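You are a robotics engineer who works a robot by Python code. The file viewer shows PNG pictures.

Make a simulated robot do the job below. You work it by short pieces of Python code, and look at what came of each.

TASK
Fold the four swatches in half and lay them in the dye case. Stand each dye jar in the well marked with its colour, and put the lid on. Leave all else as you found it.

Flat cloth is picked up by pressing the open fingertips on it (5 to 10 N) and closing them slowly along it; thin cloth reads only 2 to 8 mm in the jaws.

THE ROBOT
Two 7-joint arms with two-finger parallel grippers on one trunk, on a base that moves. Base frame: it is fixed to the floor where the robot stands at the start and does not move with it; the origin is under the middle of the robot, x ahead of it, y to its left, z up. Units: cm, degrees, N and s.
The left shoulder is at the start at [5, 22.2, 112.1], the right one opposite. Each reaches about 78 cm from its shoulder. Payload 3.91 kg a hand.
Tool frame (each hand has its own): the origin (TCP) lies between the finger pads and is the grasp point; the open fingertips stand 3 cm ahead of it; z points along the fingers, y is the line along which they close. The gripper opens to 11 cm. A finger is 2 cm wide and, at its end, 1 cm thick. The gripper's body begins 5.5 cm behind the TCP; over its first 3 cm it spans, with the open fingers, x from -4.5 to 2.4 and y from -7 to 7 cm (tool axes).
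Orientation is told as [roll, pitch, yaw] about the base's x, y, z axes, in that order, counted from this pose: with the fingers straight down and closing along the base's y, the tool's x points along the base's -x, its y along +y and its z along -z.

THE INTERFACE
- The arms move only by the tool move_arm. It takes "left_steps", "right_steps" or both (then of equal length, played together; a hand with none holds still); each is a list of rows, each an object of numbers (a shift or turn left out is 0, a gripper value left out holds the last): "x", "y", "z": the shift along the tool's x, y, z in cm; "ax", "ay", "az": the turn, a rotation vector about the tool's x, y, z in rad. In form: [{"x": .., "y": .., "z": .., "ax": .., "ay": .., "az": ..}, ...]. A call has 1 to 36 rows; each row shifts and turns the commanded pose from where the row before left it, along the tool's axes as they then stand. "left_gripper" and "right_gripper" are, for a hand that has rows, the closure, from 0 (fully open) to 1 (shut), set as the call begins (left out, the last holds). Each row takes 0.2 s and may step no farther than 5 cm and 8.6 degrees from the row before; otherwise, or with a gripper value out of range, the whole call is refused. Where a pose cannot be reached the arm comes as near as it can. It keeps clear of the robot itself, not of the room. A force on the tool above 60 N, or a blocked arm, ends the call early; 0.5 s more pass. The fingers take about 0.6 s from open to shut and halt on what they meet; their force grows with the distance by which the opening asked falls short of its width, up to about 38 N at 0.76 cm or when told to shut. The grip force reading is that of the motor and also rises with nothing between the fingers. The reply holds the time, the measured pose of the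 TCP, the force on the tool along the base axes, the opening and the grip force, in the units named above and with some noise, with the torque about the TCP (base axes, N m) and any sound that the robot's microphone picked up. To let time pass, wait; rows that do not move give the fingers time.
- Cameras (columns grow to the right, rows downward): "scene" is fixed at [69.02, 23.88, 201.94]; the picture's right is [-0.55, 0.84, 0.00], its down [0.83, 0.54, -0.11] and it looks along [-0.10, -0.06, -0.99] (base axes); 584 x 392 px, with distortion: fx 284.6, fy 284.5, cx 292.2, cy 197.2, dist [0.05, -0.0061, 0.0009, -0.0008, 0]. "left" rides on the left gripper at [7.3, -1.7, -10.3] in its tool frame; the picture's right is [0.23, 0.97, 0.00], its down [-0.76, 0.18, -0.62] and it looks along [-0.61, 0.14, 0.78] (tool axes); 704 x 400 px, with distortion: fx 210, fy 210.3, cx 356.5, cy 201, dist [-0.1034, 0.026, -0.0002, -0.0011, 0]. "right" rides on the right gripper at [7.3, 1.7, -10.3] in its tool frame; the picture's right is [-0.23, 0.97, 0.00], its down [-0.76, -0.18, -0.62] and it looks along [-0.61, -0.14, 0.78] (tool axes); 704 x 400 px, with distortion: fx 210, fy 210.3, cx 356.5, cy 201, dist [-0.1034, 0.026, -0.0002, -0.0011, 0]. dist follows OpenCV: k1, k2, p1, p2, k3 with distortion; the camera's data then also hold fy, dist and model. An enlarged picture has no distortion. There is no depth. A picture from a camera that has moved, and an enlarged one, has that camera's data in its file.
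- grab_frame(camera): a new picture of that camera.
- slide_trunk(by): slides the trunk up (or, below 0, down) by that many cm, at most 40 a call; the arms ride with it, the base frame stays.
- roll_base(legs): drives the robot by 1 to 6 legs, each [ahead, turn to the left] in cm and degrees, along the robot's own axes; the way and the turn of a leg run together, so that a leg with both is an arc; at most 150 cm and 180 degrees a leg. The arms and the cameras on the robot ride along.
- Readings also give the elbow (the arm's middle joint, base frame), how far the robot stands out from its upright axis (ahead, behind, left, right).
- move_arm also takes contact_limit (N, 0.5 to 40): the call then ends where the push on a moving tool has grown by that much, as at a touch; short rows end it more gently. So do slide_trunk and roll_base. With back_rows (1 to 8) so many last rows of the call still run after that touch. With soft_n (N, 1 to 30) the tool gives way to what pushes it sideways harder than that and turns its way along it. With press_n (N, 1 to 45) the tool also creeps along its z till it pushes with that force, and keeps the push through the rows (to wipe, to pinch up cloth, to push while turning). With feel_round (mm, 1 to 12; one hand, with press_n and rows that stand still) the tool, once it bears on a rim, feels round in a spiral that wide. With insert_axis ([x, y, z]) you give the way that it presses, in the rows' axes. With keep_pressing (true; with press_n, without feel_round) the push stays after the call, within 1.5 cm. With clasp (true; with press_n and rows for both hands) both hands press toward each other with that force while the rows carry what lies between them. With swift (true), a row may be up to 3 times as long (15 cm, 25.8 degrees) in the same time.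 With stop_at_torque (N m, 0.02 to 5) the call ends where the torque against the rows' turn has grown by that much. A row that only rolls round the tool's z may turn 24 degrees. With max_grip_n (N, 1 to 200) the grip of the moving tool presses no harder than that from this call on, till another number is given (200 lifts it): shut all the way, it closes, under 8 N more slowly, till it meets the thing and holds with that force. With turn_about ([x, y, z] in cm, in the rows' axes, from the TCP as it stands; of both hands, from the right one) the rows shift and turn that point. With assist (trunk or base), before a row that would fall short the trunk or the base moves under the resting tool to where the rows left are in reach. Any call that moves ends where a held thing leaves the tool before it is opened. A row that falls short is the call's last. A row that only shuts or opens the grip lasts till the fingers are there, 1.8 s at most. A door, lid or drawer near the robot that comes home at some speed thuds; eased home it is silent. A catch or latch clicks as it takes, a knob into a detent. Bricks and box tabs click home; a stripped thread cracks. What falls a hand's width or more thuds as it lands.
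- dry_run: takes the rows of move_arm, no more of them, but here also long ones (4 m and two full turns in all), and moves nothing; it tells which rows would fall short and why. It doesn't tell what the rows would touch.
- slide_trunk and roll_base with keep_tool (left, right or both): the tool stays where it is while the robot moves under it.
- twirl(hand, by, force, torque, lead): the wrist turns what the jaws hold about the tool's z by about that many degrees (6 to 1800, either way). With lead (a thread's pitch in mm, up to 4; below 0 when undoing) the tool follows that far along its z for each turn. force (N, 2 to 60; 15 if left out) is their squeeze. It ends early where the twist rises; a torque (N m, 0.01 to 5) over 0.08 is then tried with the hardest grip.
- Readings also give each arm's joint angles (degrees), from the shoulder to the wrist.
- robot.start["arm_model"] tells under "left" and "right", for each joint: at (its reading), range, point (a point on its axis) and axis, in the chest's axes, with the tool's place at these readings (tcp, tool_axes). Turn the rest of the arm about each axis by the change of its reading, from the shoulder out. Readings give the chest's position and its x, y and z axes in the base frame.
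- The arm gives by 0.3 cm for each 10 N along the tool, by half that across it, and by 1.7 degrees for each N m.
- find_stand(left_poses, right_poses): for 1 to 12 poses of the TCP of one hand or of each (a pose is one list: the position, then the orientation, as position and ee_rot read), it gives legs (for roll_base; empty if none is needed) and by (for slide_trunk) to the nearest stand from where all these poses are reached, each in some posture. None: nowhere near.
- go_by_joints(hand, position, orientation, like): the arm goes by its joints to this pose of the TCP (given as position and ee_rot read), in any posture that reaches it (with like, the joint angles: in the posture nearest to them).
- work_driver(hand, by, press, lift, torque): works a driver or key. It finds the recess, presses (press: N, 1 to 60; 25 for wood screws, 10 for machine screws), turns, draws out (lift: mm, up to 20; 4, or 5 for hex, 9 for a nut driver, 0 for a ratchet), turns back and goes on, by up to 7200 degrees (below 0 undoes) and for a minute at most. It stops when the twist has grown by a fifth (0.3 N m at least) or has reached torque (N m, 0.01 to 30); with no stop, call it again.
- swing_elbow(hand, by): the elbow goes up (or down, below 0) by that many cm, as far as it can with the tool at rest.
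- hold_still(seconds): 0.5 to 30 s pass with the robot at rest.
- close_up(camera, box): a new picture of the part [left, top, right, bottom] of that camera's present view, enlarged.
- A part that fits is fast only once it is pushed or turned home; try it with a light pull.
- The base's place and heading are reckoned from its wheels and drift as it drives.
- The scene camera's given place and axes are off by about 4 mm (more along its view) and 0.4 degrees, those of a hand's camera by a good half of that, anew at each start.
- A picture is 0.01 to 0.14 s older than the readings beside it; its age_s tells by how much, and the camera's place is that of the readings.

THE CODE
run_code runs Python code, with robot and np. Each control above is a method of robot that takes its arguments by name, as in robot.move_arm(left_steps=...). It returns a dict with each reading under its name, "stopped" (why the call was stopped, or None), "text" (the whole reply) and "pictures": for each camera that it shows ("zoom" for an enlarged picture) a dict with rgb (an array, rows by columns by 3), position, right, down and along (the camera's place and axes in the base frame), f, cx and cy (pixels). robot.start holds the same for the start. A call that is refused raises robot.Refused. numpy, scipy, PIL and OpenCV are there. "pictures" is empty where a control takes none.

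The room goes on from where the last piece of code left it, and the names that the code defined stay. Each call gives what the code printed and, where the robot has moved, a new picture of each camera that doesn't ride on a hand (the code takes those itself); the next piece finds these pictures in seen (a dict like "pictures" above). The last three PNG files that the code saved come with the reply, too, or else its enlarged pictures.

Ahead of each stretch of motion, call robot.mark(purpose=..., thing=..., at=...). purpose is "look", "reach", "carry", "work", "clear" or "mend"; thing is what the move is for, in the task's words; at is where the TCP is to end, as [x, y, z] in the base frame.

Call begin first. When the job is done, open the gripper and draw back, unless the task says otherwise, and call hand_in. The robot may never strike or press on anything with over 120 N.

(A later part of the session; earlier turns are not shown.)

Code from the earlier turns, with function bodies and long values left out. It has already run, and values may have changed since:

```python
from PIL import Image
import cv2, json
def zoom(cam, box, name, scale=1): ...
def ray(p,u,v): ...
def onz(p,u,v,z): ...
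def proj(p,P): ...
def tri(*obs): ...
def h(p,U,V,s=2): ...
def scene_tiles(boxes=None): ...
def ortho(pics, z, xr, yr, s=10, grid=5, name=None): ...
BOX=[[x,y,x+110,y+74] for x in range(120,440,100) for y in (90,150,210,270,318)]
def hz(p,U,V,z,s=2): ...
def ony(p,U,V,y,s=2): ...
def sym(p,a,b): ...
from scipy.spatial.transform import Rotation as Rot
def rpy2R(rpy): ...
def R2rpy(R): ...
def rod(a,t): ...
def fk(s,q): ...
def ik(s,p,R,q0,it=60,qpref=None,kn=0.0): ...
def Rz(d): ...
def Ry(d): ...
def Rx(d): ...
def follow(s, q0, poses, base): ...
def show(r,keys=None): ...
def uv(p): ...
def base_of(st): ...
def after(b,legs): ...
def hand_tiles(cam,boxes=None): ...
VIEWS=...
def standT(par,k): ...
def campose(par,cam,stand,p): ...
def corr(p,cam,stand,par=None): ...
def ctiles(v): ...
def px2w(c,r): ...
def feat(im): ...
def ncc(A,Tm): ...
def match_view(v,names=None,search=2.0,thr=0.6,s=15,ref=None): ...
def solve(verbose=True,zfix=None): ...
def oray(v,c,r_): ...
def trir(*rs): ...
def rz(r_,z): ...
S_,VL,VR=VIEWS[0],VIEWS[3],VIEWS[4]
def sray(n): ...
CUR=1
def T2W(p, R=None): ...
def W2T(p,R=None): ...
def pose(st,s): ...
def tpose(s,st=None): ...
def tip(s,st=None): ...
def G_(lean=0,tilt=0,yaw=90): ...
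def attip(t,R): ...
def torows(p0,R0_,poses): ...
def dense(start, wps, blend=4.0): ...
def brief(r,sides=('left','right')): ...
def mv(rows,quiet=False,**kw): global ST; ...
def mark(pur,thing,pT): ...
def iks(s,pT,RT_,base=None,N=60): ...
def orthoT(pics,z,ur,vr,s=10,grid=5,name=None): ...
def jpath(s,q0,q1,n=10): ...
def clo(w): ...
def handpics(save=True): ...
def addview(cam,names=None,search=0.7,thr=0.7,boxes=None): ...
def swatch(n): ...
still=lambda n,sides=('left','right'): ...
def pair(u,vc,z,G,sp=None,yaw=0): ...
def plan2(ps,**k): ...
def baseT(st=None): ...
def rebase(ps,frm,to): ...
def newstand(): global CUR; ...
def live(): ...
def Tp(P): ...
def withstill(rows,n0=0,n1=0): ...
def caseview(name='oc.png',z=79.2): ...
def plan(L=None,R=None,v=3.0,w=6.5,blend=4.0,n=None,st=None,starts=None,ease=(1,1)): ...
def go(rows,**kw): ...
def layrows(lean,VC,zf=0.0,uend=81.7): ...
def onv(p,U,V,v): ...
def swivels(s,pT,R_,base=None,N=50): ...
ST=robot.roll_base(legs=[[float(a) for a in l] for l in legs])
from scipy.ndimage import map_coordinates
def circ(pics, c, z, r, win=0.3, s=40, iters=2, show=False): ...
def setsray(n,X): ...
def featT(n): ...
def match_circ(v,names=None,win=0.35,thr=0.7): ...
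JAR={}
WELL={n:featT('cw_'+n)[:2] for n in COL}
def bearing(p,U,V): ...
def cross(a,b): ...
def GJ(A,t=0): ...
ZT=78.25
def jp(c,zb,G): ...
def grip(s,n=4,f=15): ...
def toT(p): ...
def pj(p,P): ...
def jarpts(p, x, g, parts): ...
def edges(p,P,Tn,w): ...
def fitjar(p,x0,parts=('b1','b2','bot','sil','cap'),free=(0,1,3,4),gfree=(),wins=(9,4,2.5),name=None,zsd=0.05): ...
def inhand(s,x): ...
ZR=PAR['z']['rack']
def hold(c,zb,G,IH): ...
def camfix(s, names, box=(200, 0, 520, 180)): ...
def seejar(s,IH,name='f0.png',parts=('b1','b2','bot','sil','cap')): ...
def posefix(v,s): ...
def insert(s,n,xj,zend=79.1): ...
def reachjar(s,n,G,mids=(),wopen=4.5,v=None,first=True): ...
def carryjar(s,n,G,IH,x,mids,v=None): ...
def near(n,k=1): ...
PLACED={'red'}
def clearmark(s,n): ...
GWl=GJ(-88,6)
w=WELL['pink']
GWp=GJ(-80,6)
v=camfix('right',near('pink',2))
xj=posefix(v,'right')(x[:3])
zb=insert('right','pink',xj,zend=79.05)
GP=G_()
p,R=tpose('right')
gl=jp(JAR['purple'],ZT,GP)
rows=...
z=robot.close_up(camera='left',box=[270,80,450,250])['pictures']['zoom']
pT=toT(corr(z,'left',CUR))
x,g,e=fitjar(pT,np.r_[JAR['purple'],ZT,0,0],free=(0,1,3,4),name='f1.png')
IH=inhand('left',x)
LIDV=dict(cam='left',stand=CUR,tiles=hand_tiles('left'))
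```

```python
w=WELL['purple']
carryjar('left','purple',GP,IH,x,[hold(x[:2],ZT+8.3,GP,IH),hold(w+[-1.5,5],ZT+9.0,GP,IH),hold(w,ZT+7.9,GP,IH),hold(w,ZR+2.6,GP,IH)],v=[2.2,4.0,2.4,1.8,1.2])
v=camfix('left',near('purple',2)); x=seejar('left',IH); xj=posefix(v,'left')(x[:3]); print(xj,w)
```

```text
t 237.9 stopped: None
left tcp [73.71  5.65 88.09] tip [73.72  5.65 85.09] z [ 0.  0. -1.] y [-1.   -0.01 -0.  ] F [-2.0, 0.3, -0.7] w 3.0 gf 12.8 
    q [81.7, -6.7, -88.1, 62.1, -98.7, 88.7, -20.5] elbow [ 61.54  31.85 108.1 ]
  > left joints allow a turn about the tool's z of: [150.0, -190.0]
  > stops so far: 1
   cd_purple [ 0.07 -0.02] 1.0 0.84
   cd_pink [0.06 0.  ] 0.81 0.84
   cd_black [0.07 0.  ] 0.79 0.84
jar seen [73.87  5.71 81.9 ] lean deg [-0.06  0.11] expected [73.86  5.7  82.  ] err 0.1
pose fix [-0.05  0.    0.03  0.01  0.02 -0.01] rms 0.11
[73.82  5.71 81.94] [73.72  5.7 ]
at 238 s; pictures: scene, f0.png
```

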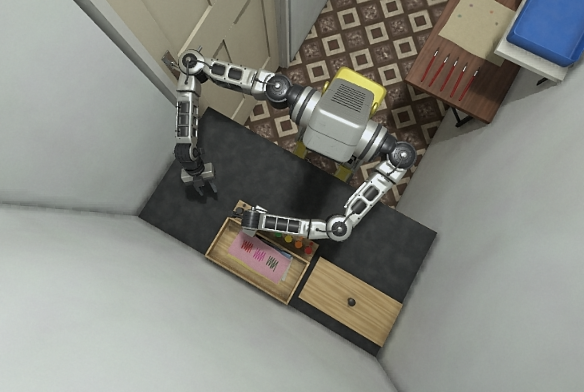

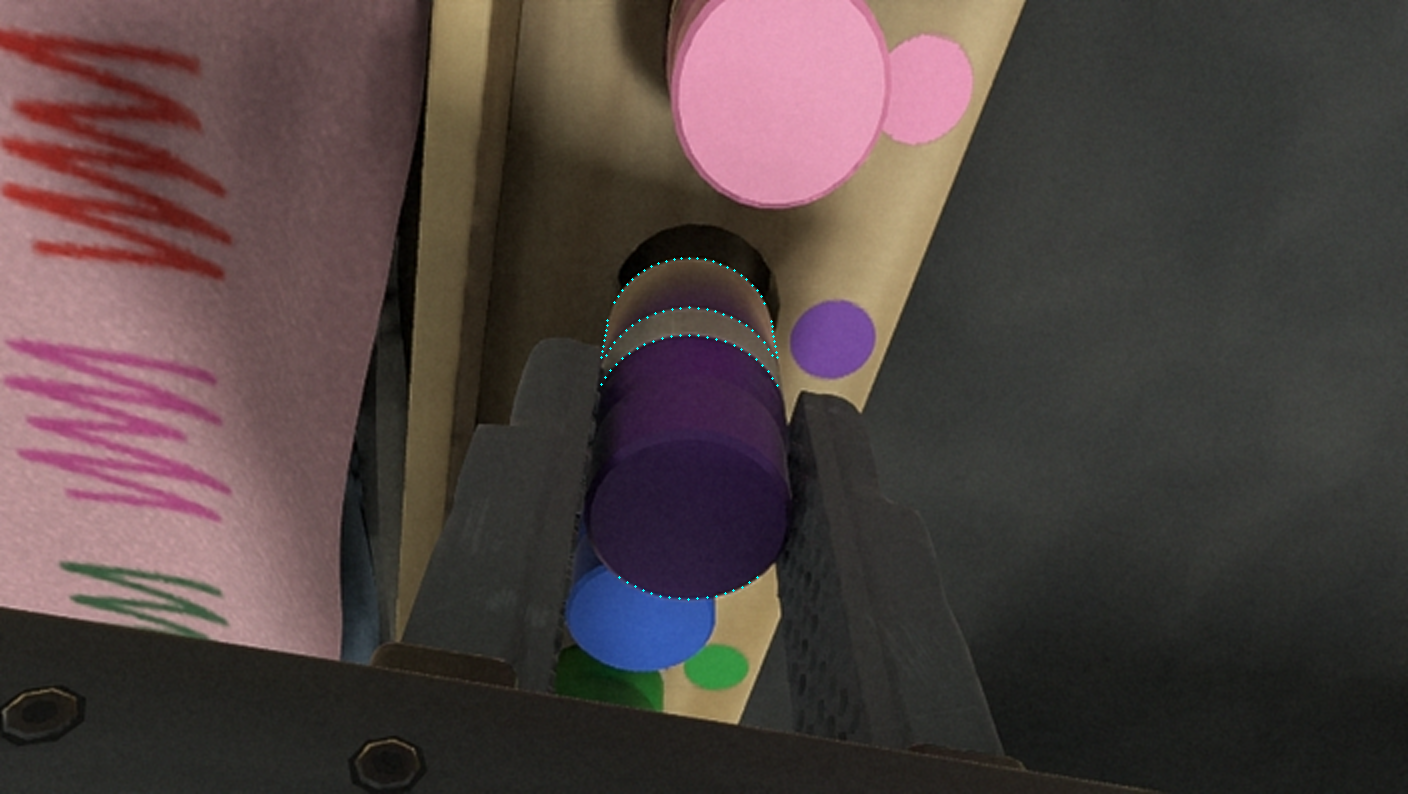

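```python
zb=insert('left','purple',xj,zend=79.05); assert zb<79.3
PLACED.add('purple')
SC=ctiles(S_)
_=orthoT(SC,79.65,(70,96),(32,78),s=30,grid=1,name='ol.png')
_=orthoT(ctiles(LIDV),79.65,(72,96),(42,66),s=45,grid=1,name='ok.png')
Rb=zoom('right',[470,160,590,230],'ra.png',2)
```

```text
correct by [-0.1  -0.01] bottom z 81.94
t 240.0 stopped: None
left tcp [73.61  5.65 85.16] tip [73.62  5.65 82.16] z [ 0.  0. -1.] y [-1.   -0.01 -0.  ] F [-1.5, -0.6, -0.9] w 3.0 gf 12.9 
    q [79.0, -7.1, -90.0, 60.8, -100.3, 85.8, -21.0] elbow [ 61.33  31.66 106.6 ]
  > left joints allow a turn about the tool's z of: [150.0, -200.0]
  > stops so far: 1
jar bottom now 79.01
at 240 s; pictures: scene, ol.png, ok.png, ra.png
```

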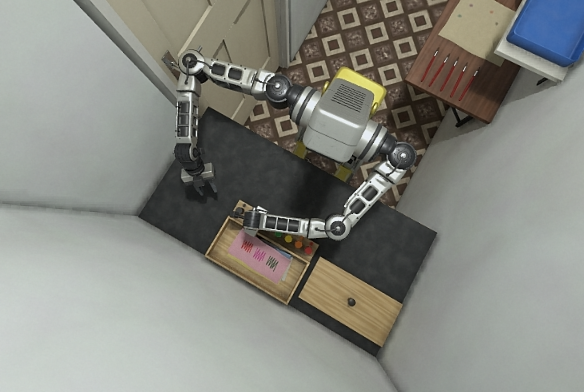

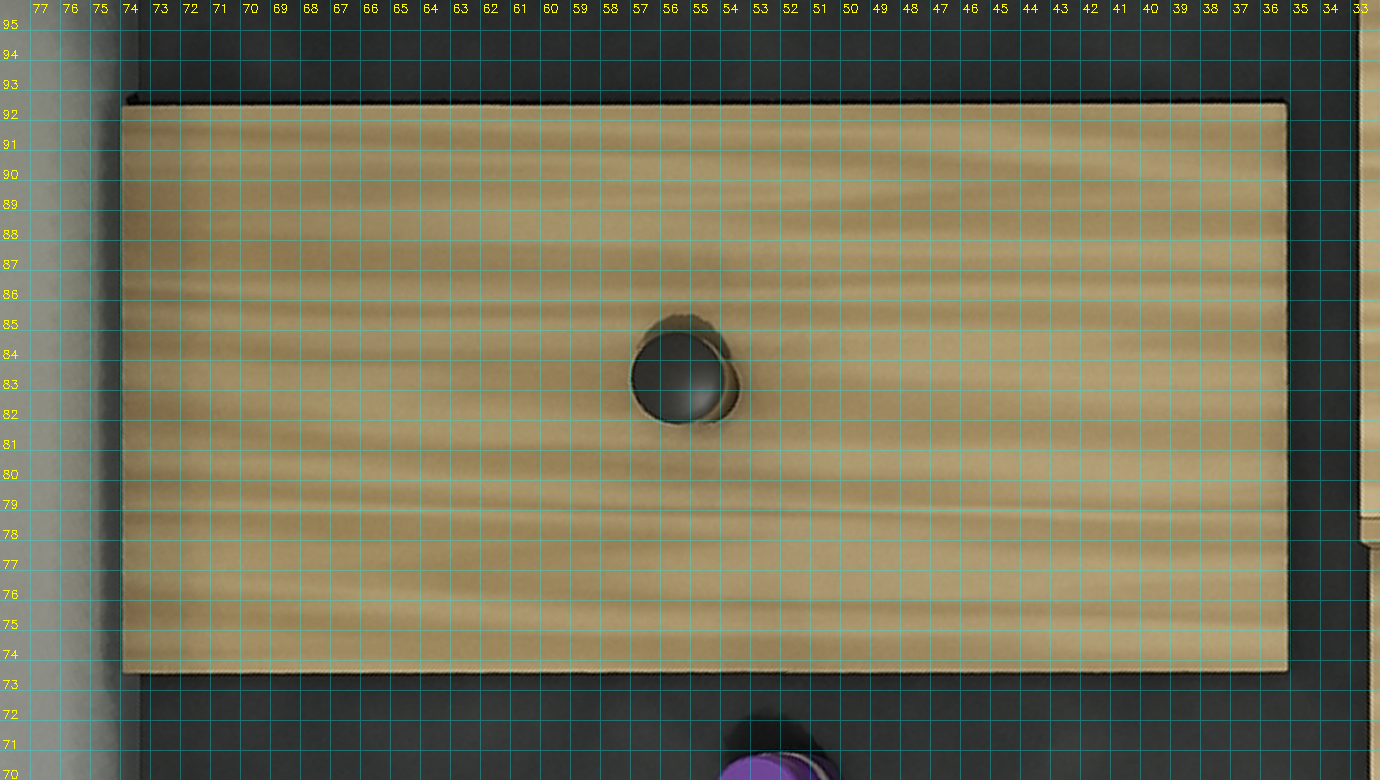

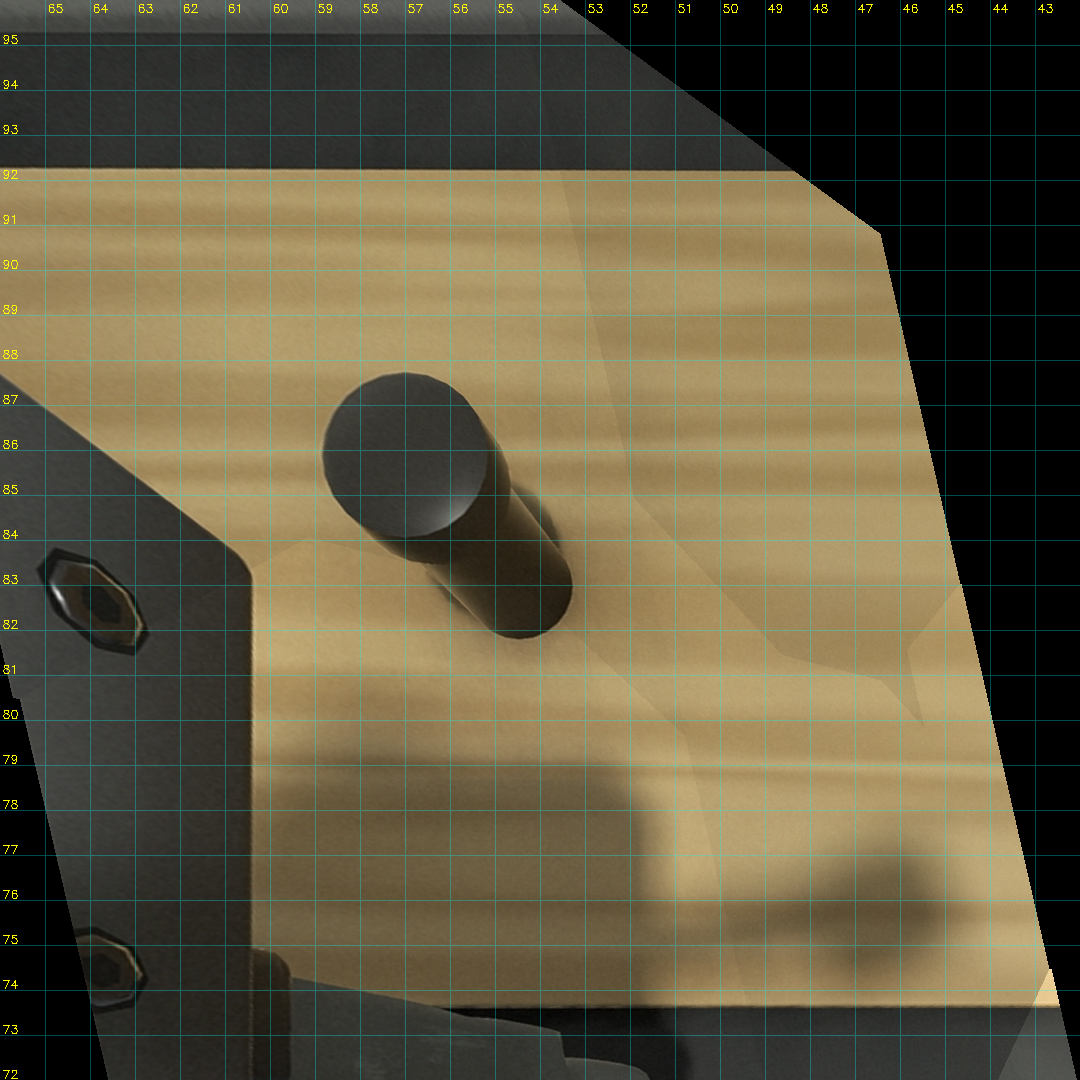

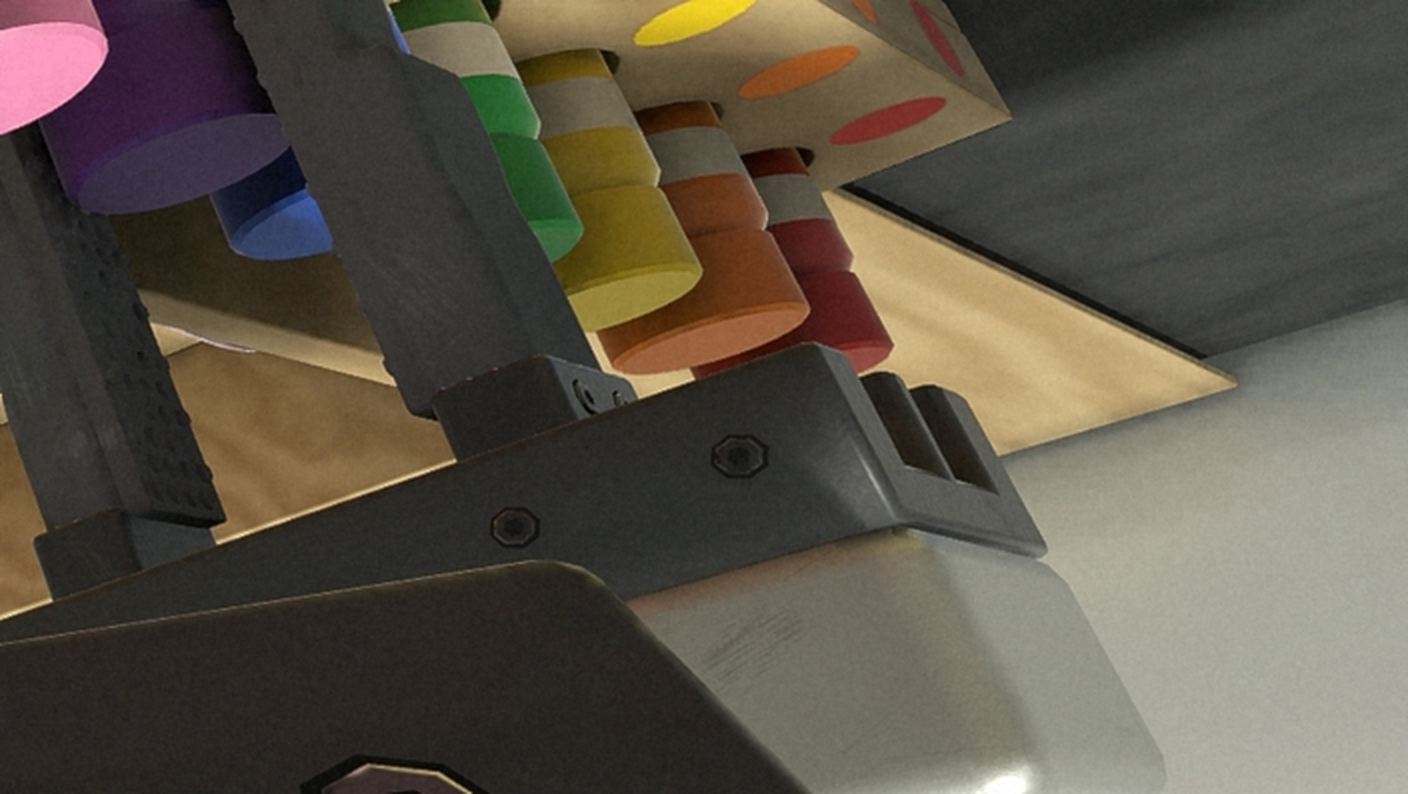

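```python
def rectfit(pics,z,c,half,yaw=0,win=0.35,s=40,sides='NFLR',pol=None,trim=1.0):
    # edge points of a rectangle at height z; returns per side (offset of the line at the middle, slope deg, share)
    c=np.array(c[:2],float); ur=(c[0]-half[0]-2,c[0]+half[0]+2); vr=(c[1]-half[1]-2,c[1]+half[1]+2)
    im=orthoT(pics,z,ur,vr,s=s,grid=0); g=cv2.GaussianBlur(np.sqrt(im.astype(np.float32)+5),(0,0),1.5); R=Rz(yaw)[:2,:2]; out={}
    for sd in sides:
        nrm={'N':[-1,0],'F':[1,0],'L':[0,1],'R':[0,-1]}[sd]; k=0 if sd in'NF' else 1
        nrm=R@np.array(nrm,float); tg=R@np.array([0,1.] if k==0 else [1.,0])
        ts=np.arange(-half[1-k]+trim,half[1-k]-trim,0.25); ss=np.arange(-win,win,0.01)
        X=c+(half[k]+ss)[None,:,None]*nrm+ts[:,None,None]*tg
        pr=np.stack([map_coordinates(g[...,j],[(ur[1]-X[...,0])*s,(vr[1]-X[...,1])*s],order=1) for j in range(3)],2)
        d=pr[:,6:]-pr[:,:-6]; gm=np.linalg.norm(d,axis=2)
        if pol and sd in pol: gm=gm*(np.sign(d.sum(2))==pol[sd])
        j=gm.argmax(1); ok=(j>0)&(j<gm.shape[1]-1)&(gm.max(1)>0.1)
        P=X[np.arange(len(ts)),j+3][ok]; a=P[:,1-k]-c[1-k]; b=P[:,k]; best=None; rng=np.random.default_rng(0)
        if len(a)<8: continue
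        for it in range(300):
            i1,i2=rng.choice(len(a),2,replace=False)
            if abs(a[i1]-a[i2])<2: continue
            m=(b[i1]-b[i2])/(a[i1]-a[i2]); inl=np.abs(b-b[i1]-m*(a-a[i1]))<0.025
            if best is None or inl.sum()>best.sum(): best=inl
        if best is None: continue
        m,q=np.polyfit(a[best],b[best],1); out[sd]=(round(float(q),3),round(float(np.degrees(m)*(-1 if k==0 else 1)),2),round(float(best.sum()/len(ts)),2))
    return out
ZRIM=84.12; ZLID=79.45
print('lid',rectfit(SC,ZLID,(83.08,54.55),(9.47,19.43)))
print('rim outer',rectfit(SC,ZRIM,(87.1,12.7),(9.47,19.43),win=0.2))
print('rim inner',rectfit(SC,ZRIM,(87.1,12.7),(8.7,18.66),win=0.2))
for i in (-2,-1,11,12,4):
    v_=VIEWS[i]; print(i,v_['cam'],rectfit(ctiles(v_),ZRIM,(87.1,12.7),(9.47,19.43),win=0.25))
SN=ctiles(dict(cam='scene',stand=0,tiles=scene_tiles(BOX)))
print('now lid',rectfit(SN,ZLID,(83.08,54.55),(9.47,19.43)))
print('now rim',rectfit(SN,ZRIM,(87.1,12.7),(9.47,19.43),win=0.2))
GK=GJ(12,24); KN=np.array([83.08,54.55])
def kp(c,ztop,G=GK): return (np.array([c[0],c[1],ztop+2.7])-1.3*G[:,2],G)   # head of the knob 1.7 cm behind the fingertips
p,R=tpose('left')
rows=plan(L=[(p+[0,0,6.5],R),attip((77,32,91),GJ(50,12)),kp(KN,ZLID+6),kp(KN,ZLID)],v=[2,4,4,1.6],w=7.5,blend=[1.8,6,2.2])
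print(len(rows['left_steps']),robot.dry_run(**rows)['text'])
for o in follow('left',ST['left_joint angles'],[T2W(*a) for a in (attip((77,32,91),GJ(50,12)),kp(KN,ZLID+6),kp(KN,ZLID),kp(KN+[3,-2],ZLID+8),kp((87.1,12.7),ZLID+8),kp((87.1,12.7),84.5))],base_of(ST)): print(o[0].round(),round(o[1],2),W2T(o[2]))
```

```text
lid {'N': (73.601, 0.07, 1.0), 'F': (92.574, 0.1, 1.0), 'L': (74.045, 0.14, 1.0), 'R': (35.126, 0.15, 1.0)}
rim outer {'N': (77.703, 0.13, 1.0), 'F': (96.651, 0.04, 1.0), 'L': (32.217, 0.13, 1.0), 'R': (-6.703, 0.05, 1.0)}
rim inner {'N': (78.475, 0.14, 1.0), 'F': (95.868, 0.03, 0.99), 'L': (31.437, 0.1, 1.0), 'R': (-5.932, 0.07, 1.0)}
-2 left {'N': (77.791, 0.33, 0.49), 'L': (32.145, -0.03, 0.68)}
-1 right {'N': (77.474, 0.29, 0.2), 'F': (96.731, -0.13, 0.2), 'R': (-6.673, 0.13, 0.25)}
11 left {'N': (77.757, 0.27, 0.67), 'F': (96.584, 0.01, 0.59), 'L': (32.192, 0.27, 0.49)}
12 right {'N': (77.708, 0.24, 0.78), 'F': (96.678, 0.09, 0.39), 'L': (32.193, -0.59, 0.13), 'R': (-6.691, 0.31, 0.56)}
4 right {'N': (77.665, -0.01, 0.97), 'F': (96.733, -0.23, 0.18), 'L': (32.145, -0.47, 0.18), 'R': (-6.729, -0.03, 1.0)}
now lid {'N': (73.601, 0.07, 0.99), 'F': (92.575, 0.1, 1.0), 'L': (74.045, 0.14, 1.0), 'R': (35.128, 0.14, 1.0)}
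now rim {'N': (77.701, 0.13, 0.51), 'F': (96.65, 0.03, 1.0), 'L': (32.216, 0.12, 1.0), 'R': (-6.703, 0.06, 1.0)}
22 every row is in reach
[  92.   35.  -92.   95. -100.   93.  -70.] 0.0 [ 58.25  52.65 112.86]
[  86.   62.  -95.   86. -107.   63. -139.] 0.0 [ 48.27  62.81 111.04]
[  80.   60.  -98.   83. -110.   55. -137.] 0.0 [ 49.02  62.17 109.1 ]
[  88.   56.  -94.   80. -105.   65. -139.] 0.0 [ 51.09  60.85 111.56]
[  88.   -2.  -95.   56. -112.   78. -106.] 0.0 [ 62.21  34.33 111.09]
[  85.   -2.  -96.   55. -114.   75. -106.] 0.0 [ 62.09  34.04 109.56]
at 240 s; pictures: scene, 545_zoom.png, 546_zoom.png, 547_zoom.png
```

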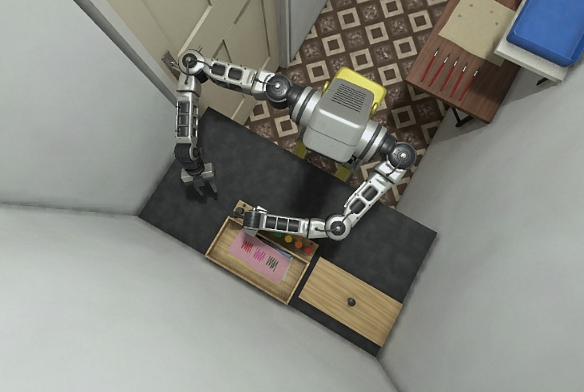

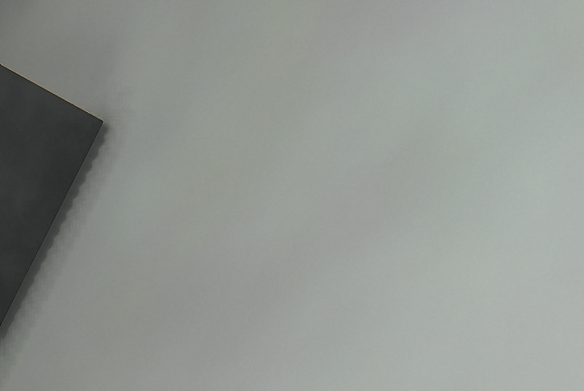

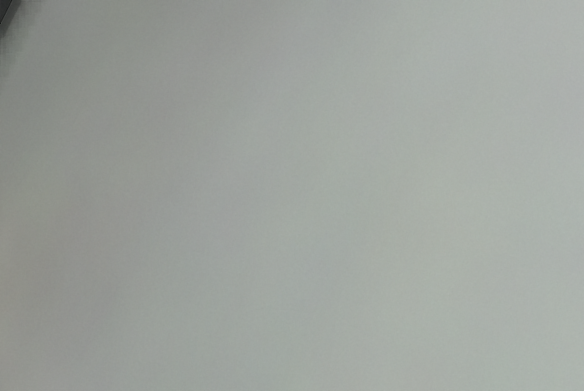

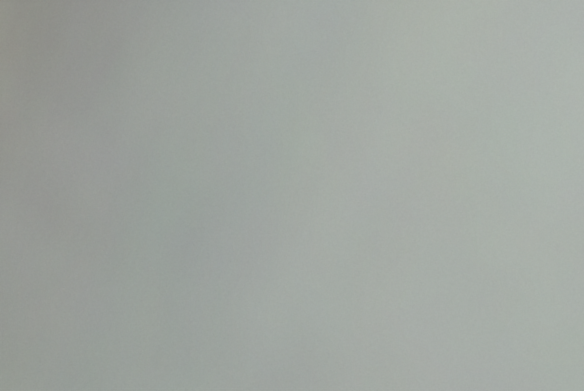

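```python
KN=np.array([83.03,54.585]); RIMC=np.array([87.177,12.757])
clearmark('left','purple'); mark('reach','lid',kp(KN,ZLID)[0])
p,R=tpose('left')
rows=plan(L=[(p+[0,0,6.5],R),attip((77,32,91),GJ(50,12)),kp(KN,ZLID+5.5),kp(KN,ZLID)],v=[2,4,4,1.5],w=7.5,blend=[1.8,6,2.0])
go(withstill(rows,2),left_gripper=clo(4.4))
La=zoom('left',[250,60,470,250],'la.png',2)
grip('left',4,32)
Lb=zoom('left',[250,60,470,250],'l.png',2)
SN=ctiles(dict(cam='scene',stand=0,tiles=scene_tiles(BOX)))
print('now lid',rectfit(SN,ZLID,(83.08,54.55),(9.47,19.43)))
_=orthoT(SN,85.4,(66,99),(-10,36),s=28,grid=0,name='oc.png')
```

```text
t 245.5 stopped: None
left tcp [82.62 54.46 83.13] tip [83.81 54.7  80.39] z [ 0.4   0.08 -0.91] y [-0.21  0.98 -0.  ] F [-0.9, 0.5, -1.0] w 4.41 gf 0.0 
    q [78.3, 59.9, -95.9, 82.2, -110.5, 54.5, -136.9] elbow [ 49.    62.09 108.9 ]
  > left joints allow a turn about the tool's z of: [30.0, -320.0]
  > stops so far: 1
t 246.9 stopped: None
left tcp [82.63 54.44 83.13] tip [83.82 54.68 80.39] z [ 0.4   0.08 -0.91] y [-0.21  0.98 -0.  ] F [-1.1, 1.0, -1.2] w 2.94 gf 30.2 
    q [78.3, 59.9, -95.9, 82.2, -110.5, 54.5, -136.9] elbow [ 49.    62.09 108.9 ]
  > left joints allow a turn about the tool's z of: [30.0, -320.0]
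  > stops so far: 1
now lid {'N': (73.59, 0.08, 0.7), 'F': (92.566, 0.1, 1.0), 'L': (74.071, 0.18, 1.0), 'R': (35.153, 0.14, 1.0)}
at 247 s; pictures: scene, la.png, l.png, oc.png
```

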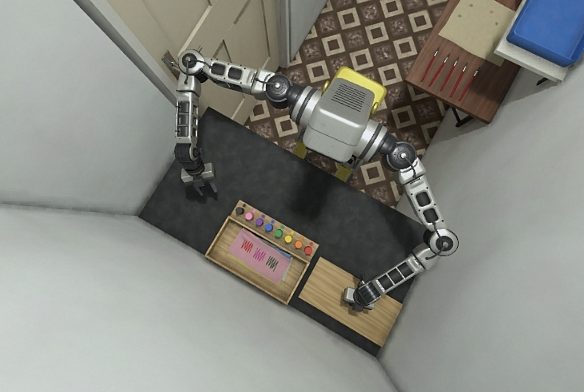

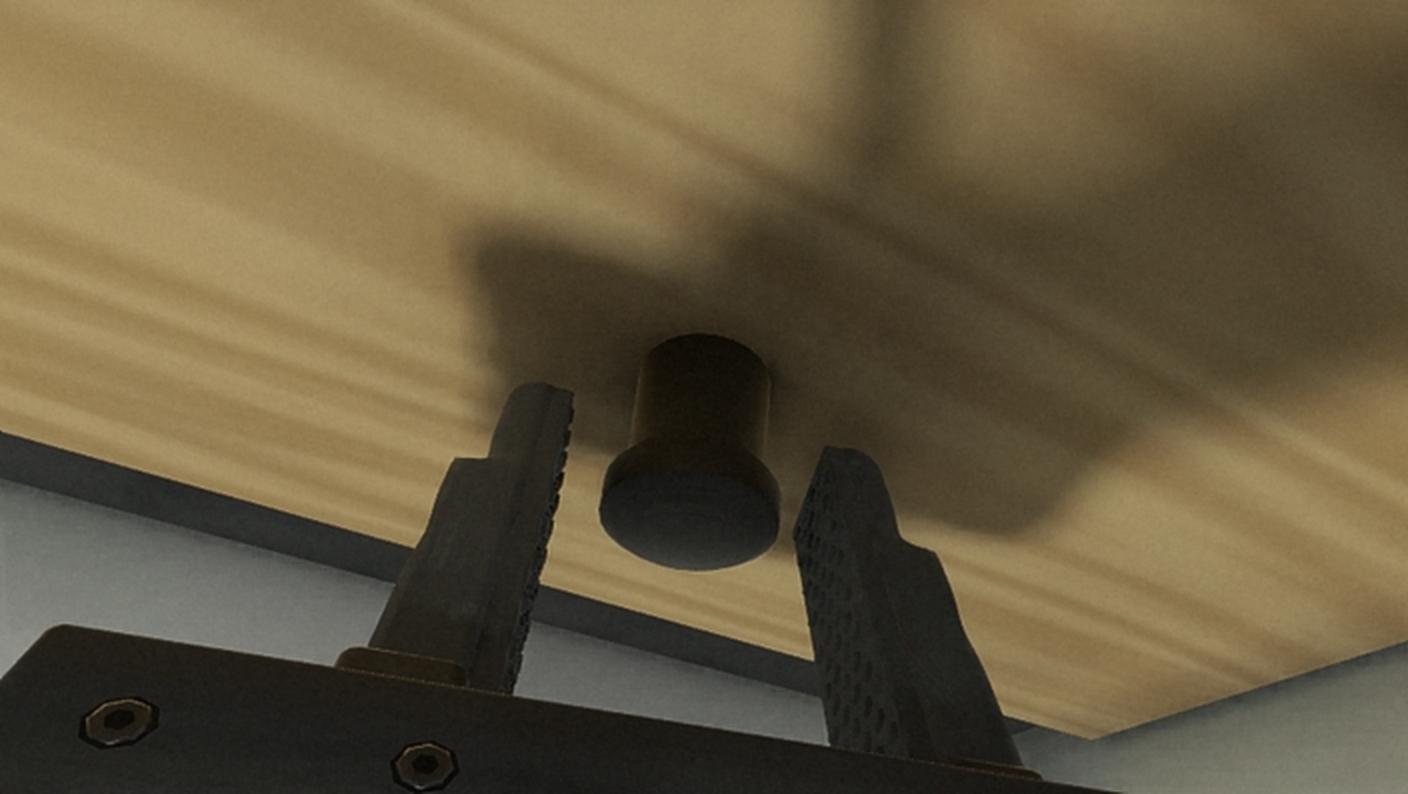

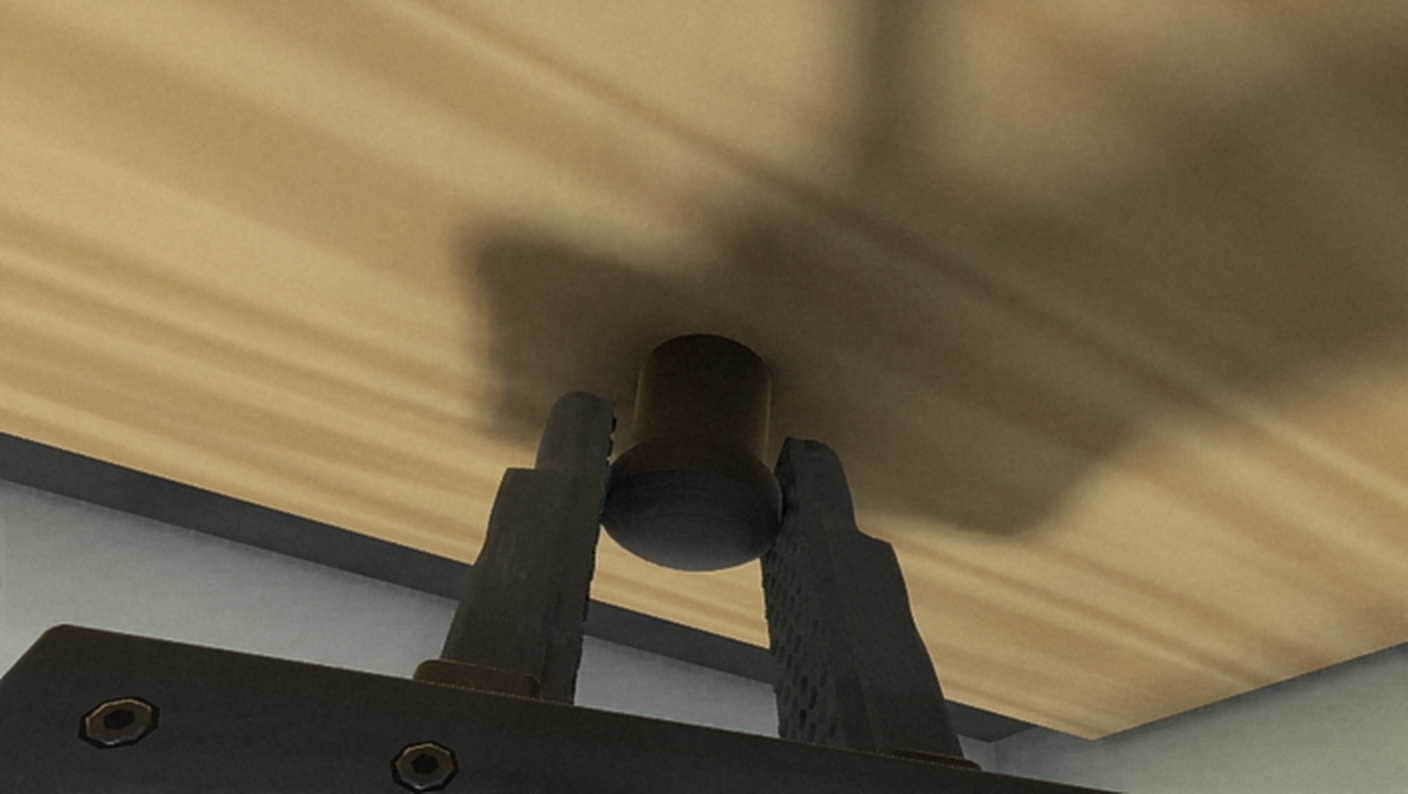

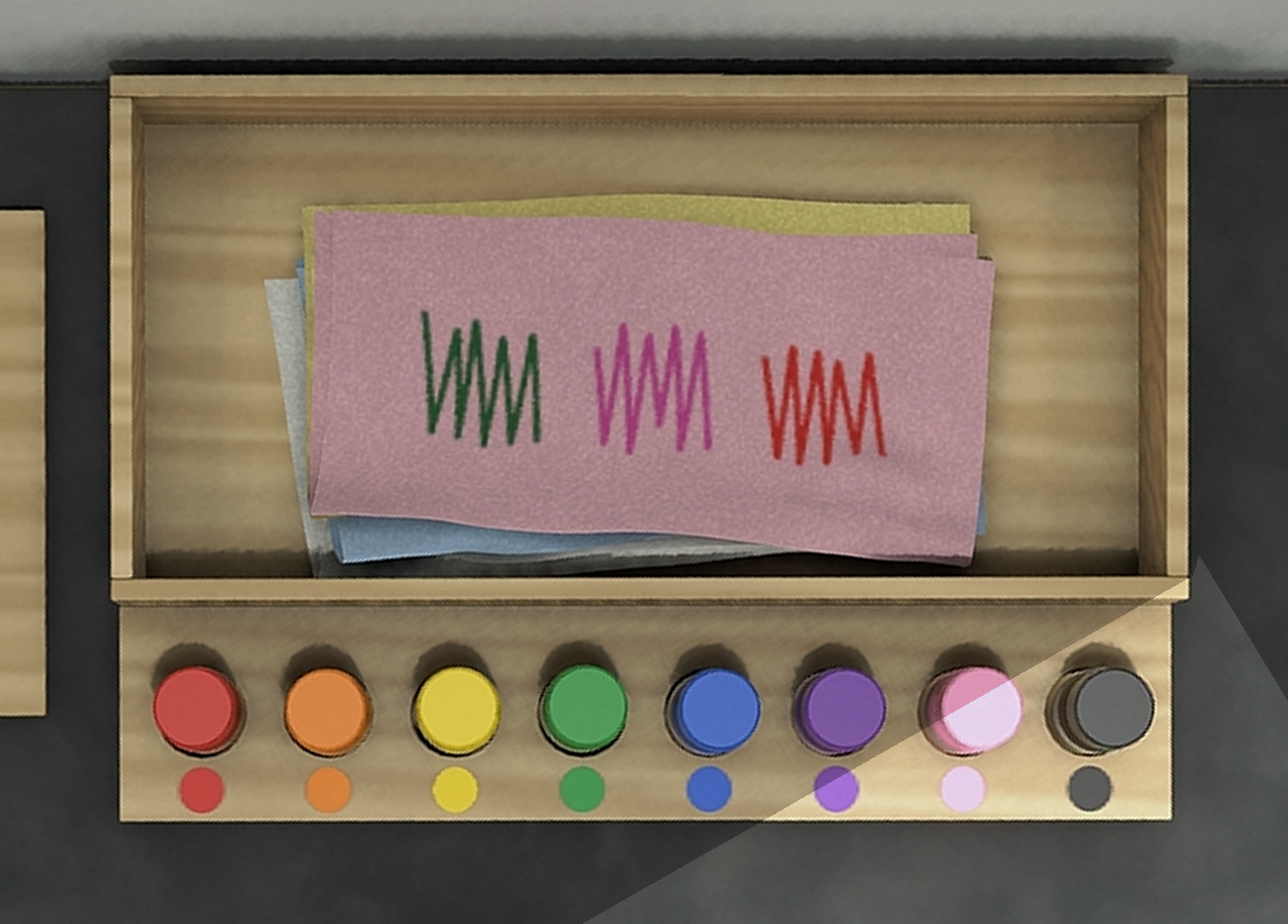

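```python
P0,RK=tpose('left'); LIDC=np.array([83.078,54.61]); D=RIMC-LIDC; print(D)
mark('carry','lid',P0+np.r_[D,5.05])
go(plan(L=[(P0+[0.1,-0.3,3],RK),(P0+[1.2,-1.2,7.8],RK)],v=[1.2,1.8],blend=2))
def lidview(c,z,save=True):
    ts=[corr(robot.close_up(camera='scene',box=b)['pictures']['zoom'],'scene',0) for b in BOXL]
    return ts,rectfit(ts,z,c,(9.48,19.46),win=0.6)
BOXL=[[x,y,x+98,y+66] for x in (190,255,320) for y in (195,250,305)]
p,R=tpose('left'); d=p-P0
ts,o=lidview(LIDC+d[:2],ZLID+d[2]); print(d,LIDC+d[:2],o)
Lb=zoom('left',[250,60,470,250],'l.png',2)
Rb=zoom('right',[440,150,600,240],'ra.png',2)
```

```text
[  4.1  -41.85]
t 248.8 stopped: None
left tcp [83.84 53.2  90.92] tip [85.03 53.44 88.18] z [ 0.4   0.08 -0.91] y [-0.21  0.98 -0.  ] F [-2.6, -0.2, -4.0] w 2.94 gf 29.9 
    q [85.9, 59.6, -92.0, 84.2, -106.9, 65.5, -138.8] elbow [ 49.5   62.06 111.2 ]
  > left joints allow a turn about the tool's z of: [30.0, -310.0]
  > stops so far: 1
[ 1.22 -1.24  7.79] [84.29 53.37] {'N': (74.74, 0.12, 0.66), 'F': (93.694, 0.12, 1.0), 'L': (72.828, 0.0, 0.88), 'R': (33.931, 0.06, 1.0)}
at 249 s; pictures: scene, l.png, ra.png
```

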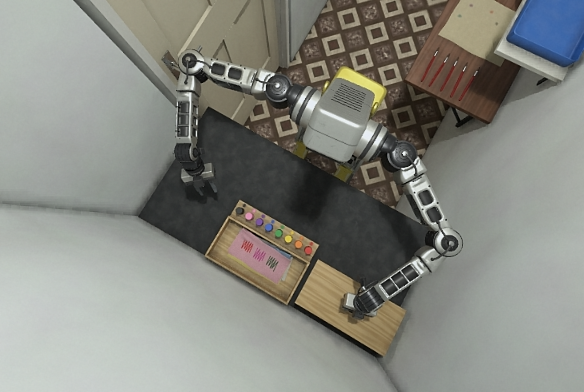

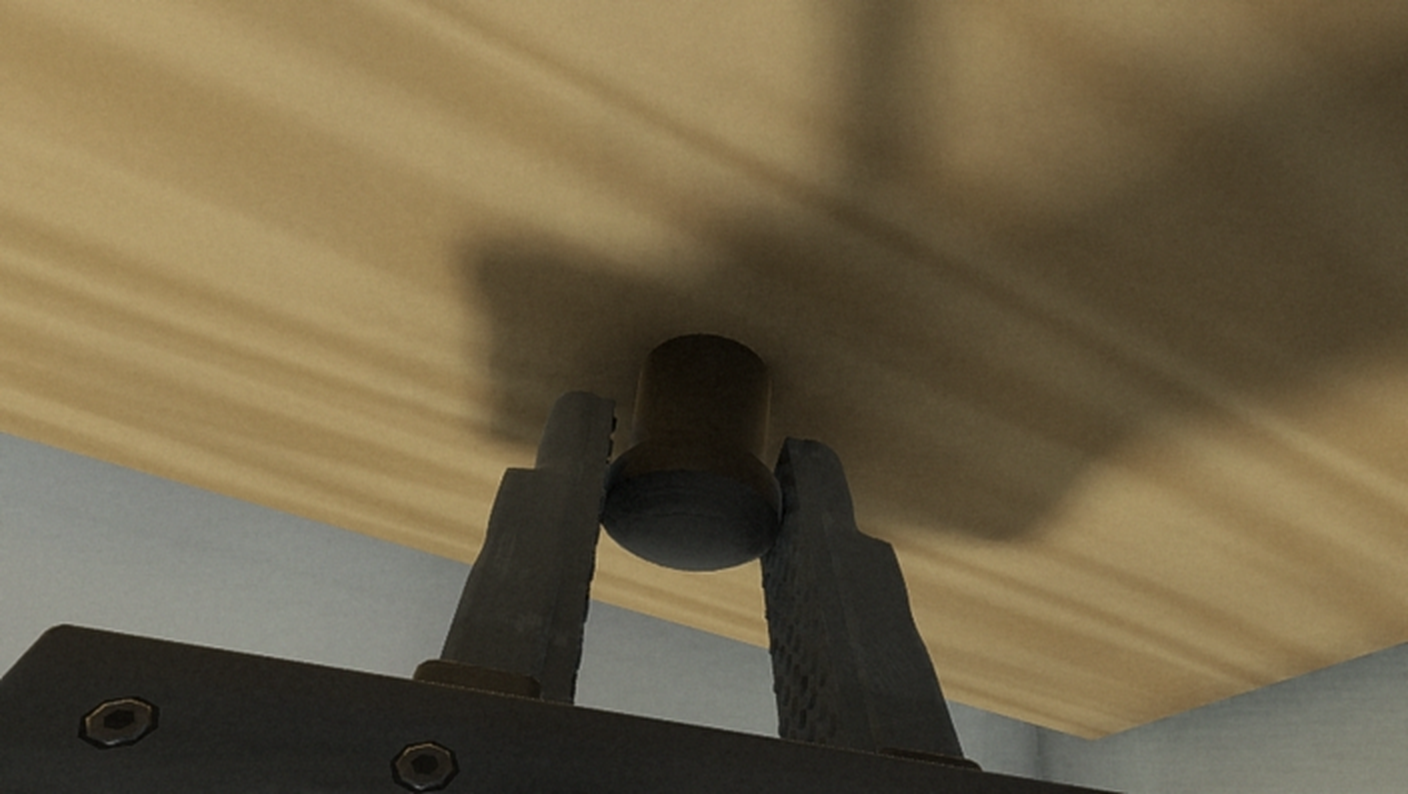

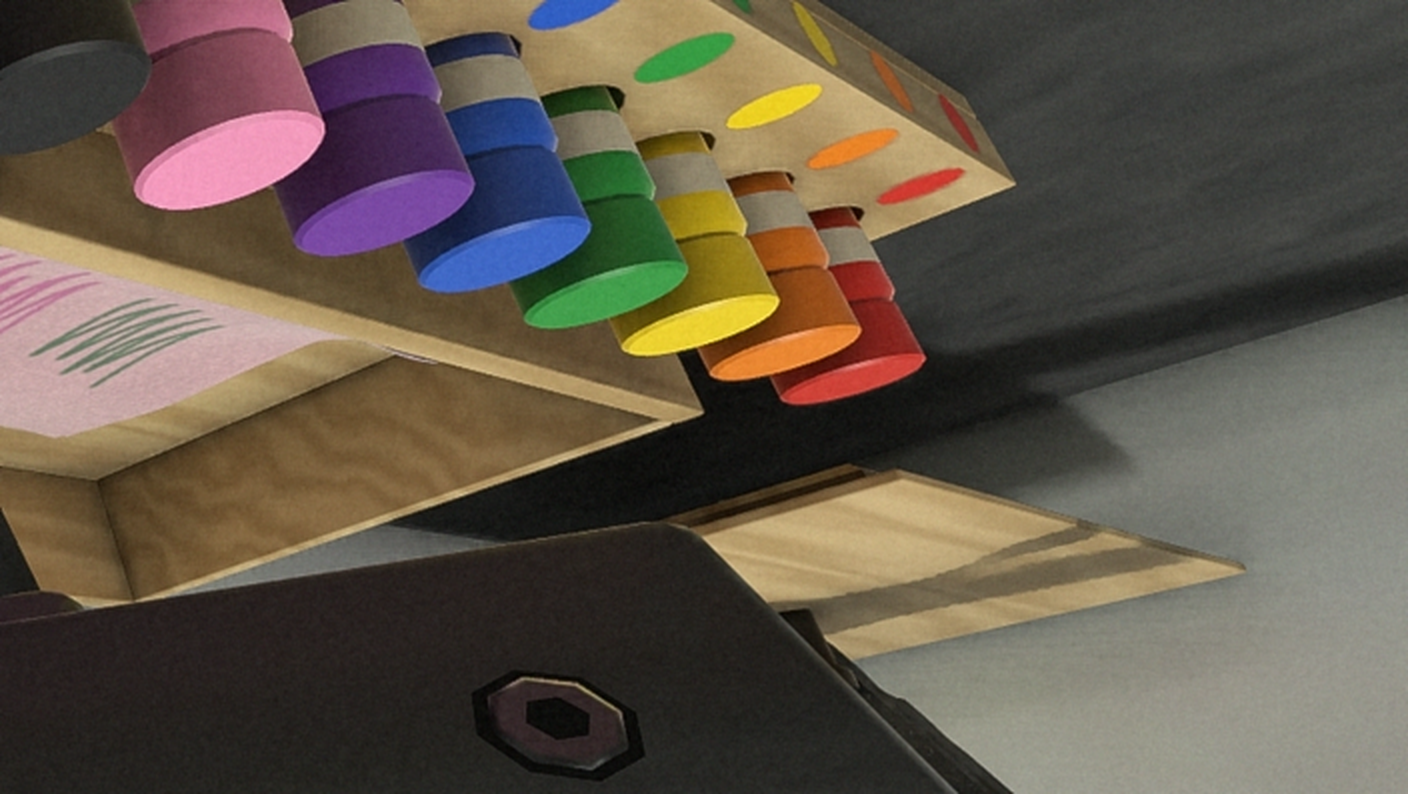

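```python
rows=plan(L=[(P0+[3.3,-8,8.3],RK),(P0+[3.6,-38.5,8.2],RK),(P0+[D[0]-0.1,D[1],6.5],RK)],v=[2.2,3.0,1.3],blend=[3,2])
go(rows)
p,R=tpose('left'); d=p-P0
ts,o=lidview(LIDC+d[:2],ZLID+d[2]); print(d,LIDC+d[:2],o,'turn',np.degrees(Rot.from_matrix(R@RK.T).as_rotvec()))
_=orthoT(ts,ZLID+d[2],(68,100),(-10,36),s=28,grid=0,name='oc.png')
Rb=zoom('right',[320,100,540,235],'ra.png',2)
Image.fromarray(robot.grab_frame(camera='left')['pictures']['left']['rgb']).resize((1408,800),Image.LANCZOS).save('l.png')
```

```text
t 253.2 stopped: None
left tcp [86.55 12.61 89.64] tip [87.75 12.85 86.9 ] z [ 0.4   0.08 -0.91] y [-0.2   0.98 -0.  ] F [-0.7, -0.3, -4.2] w 2.94 gf 29.7 
    q [86.4, -1.8, -95.4, 55.9, -113.1, 75.9, -106.0] elbow [ 62.2   34.41 110.2 ]
  > left joints allow a turn about the tool's z of: [60.0, -290.0]
  > stops so far: 1
[  3.92 -41.83   6.51] [87.   12.78] {'N': (77.586, -0.24, 0.47), 'F': (96.526, -0.24, 1.0), 'L': (32.348, -0.26, 1.0), 'R': (-6.545, -0.27, 1.0)} turn [ 0.   0.  -0.4]
at 253 s; pictures: scene, oc.png, ra.png, l.png
```

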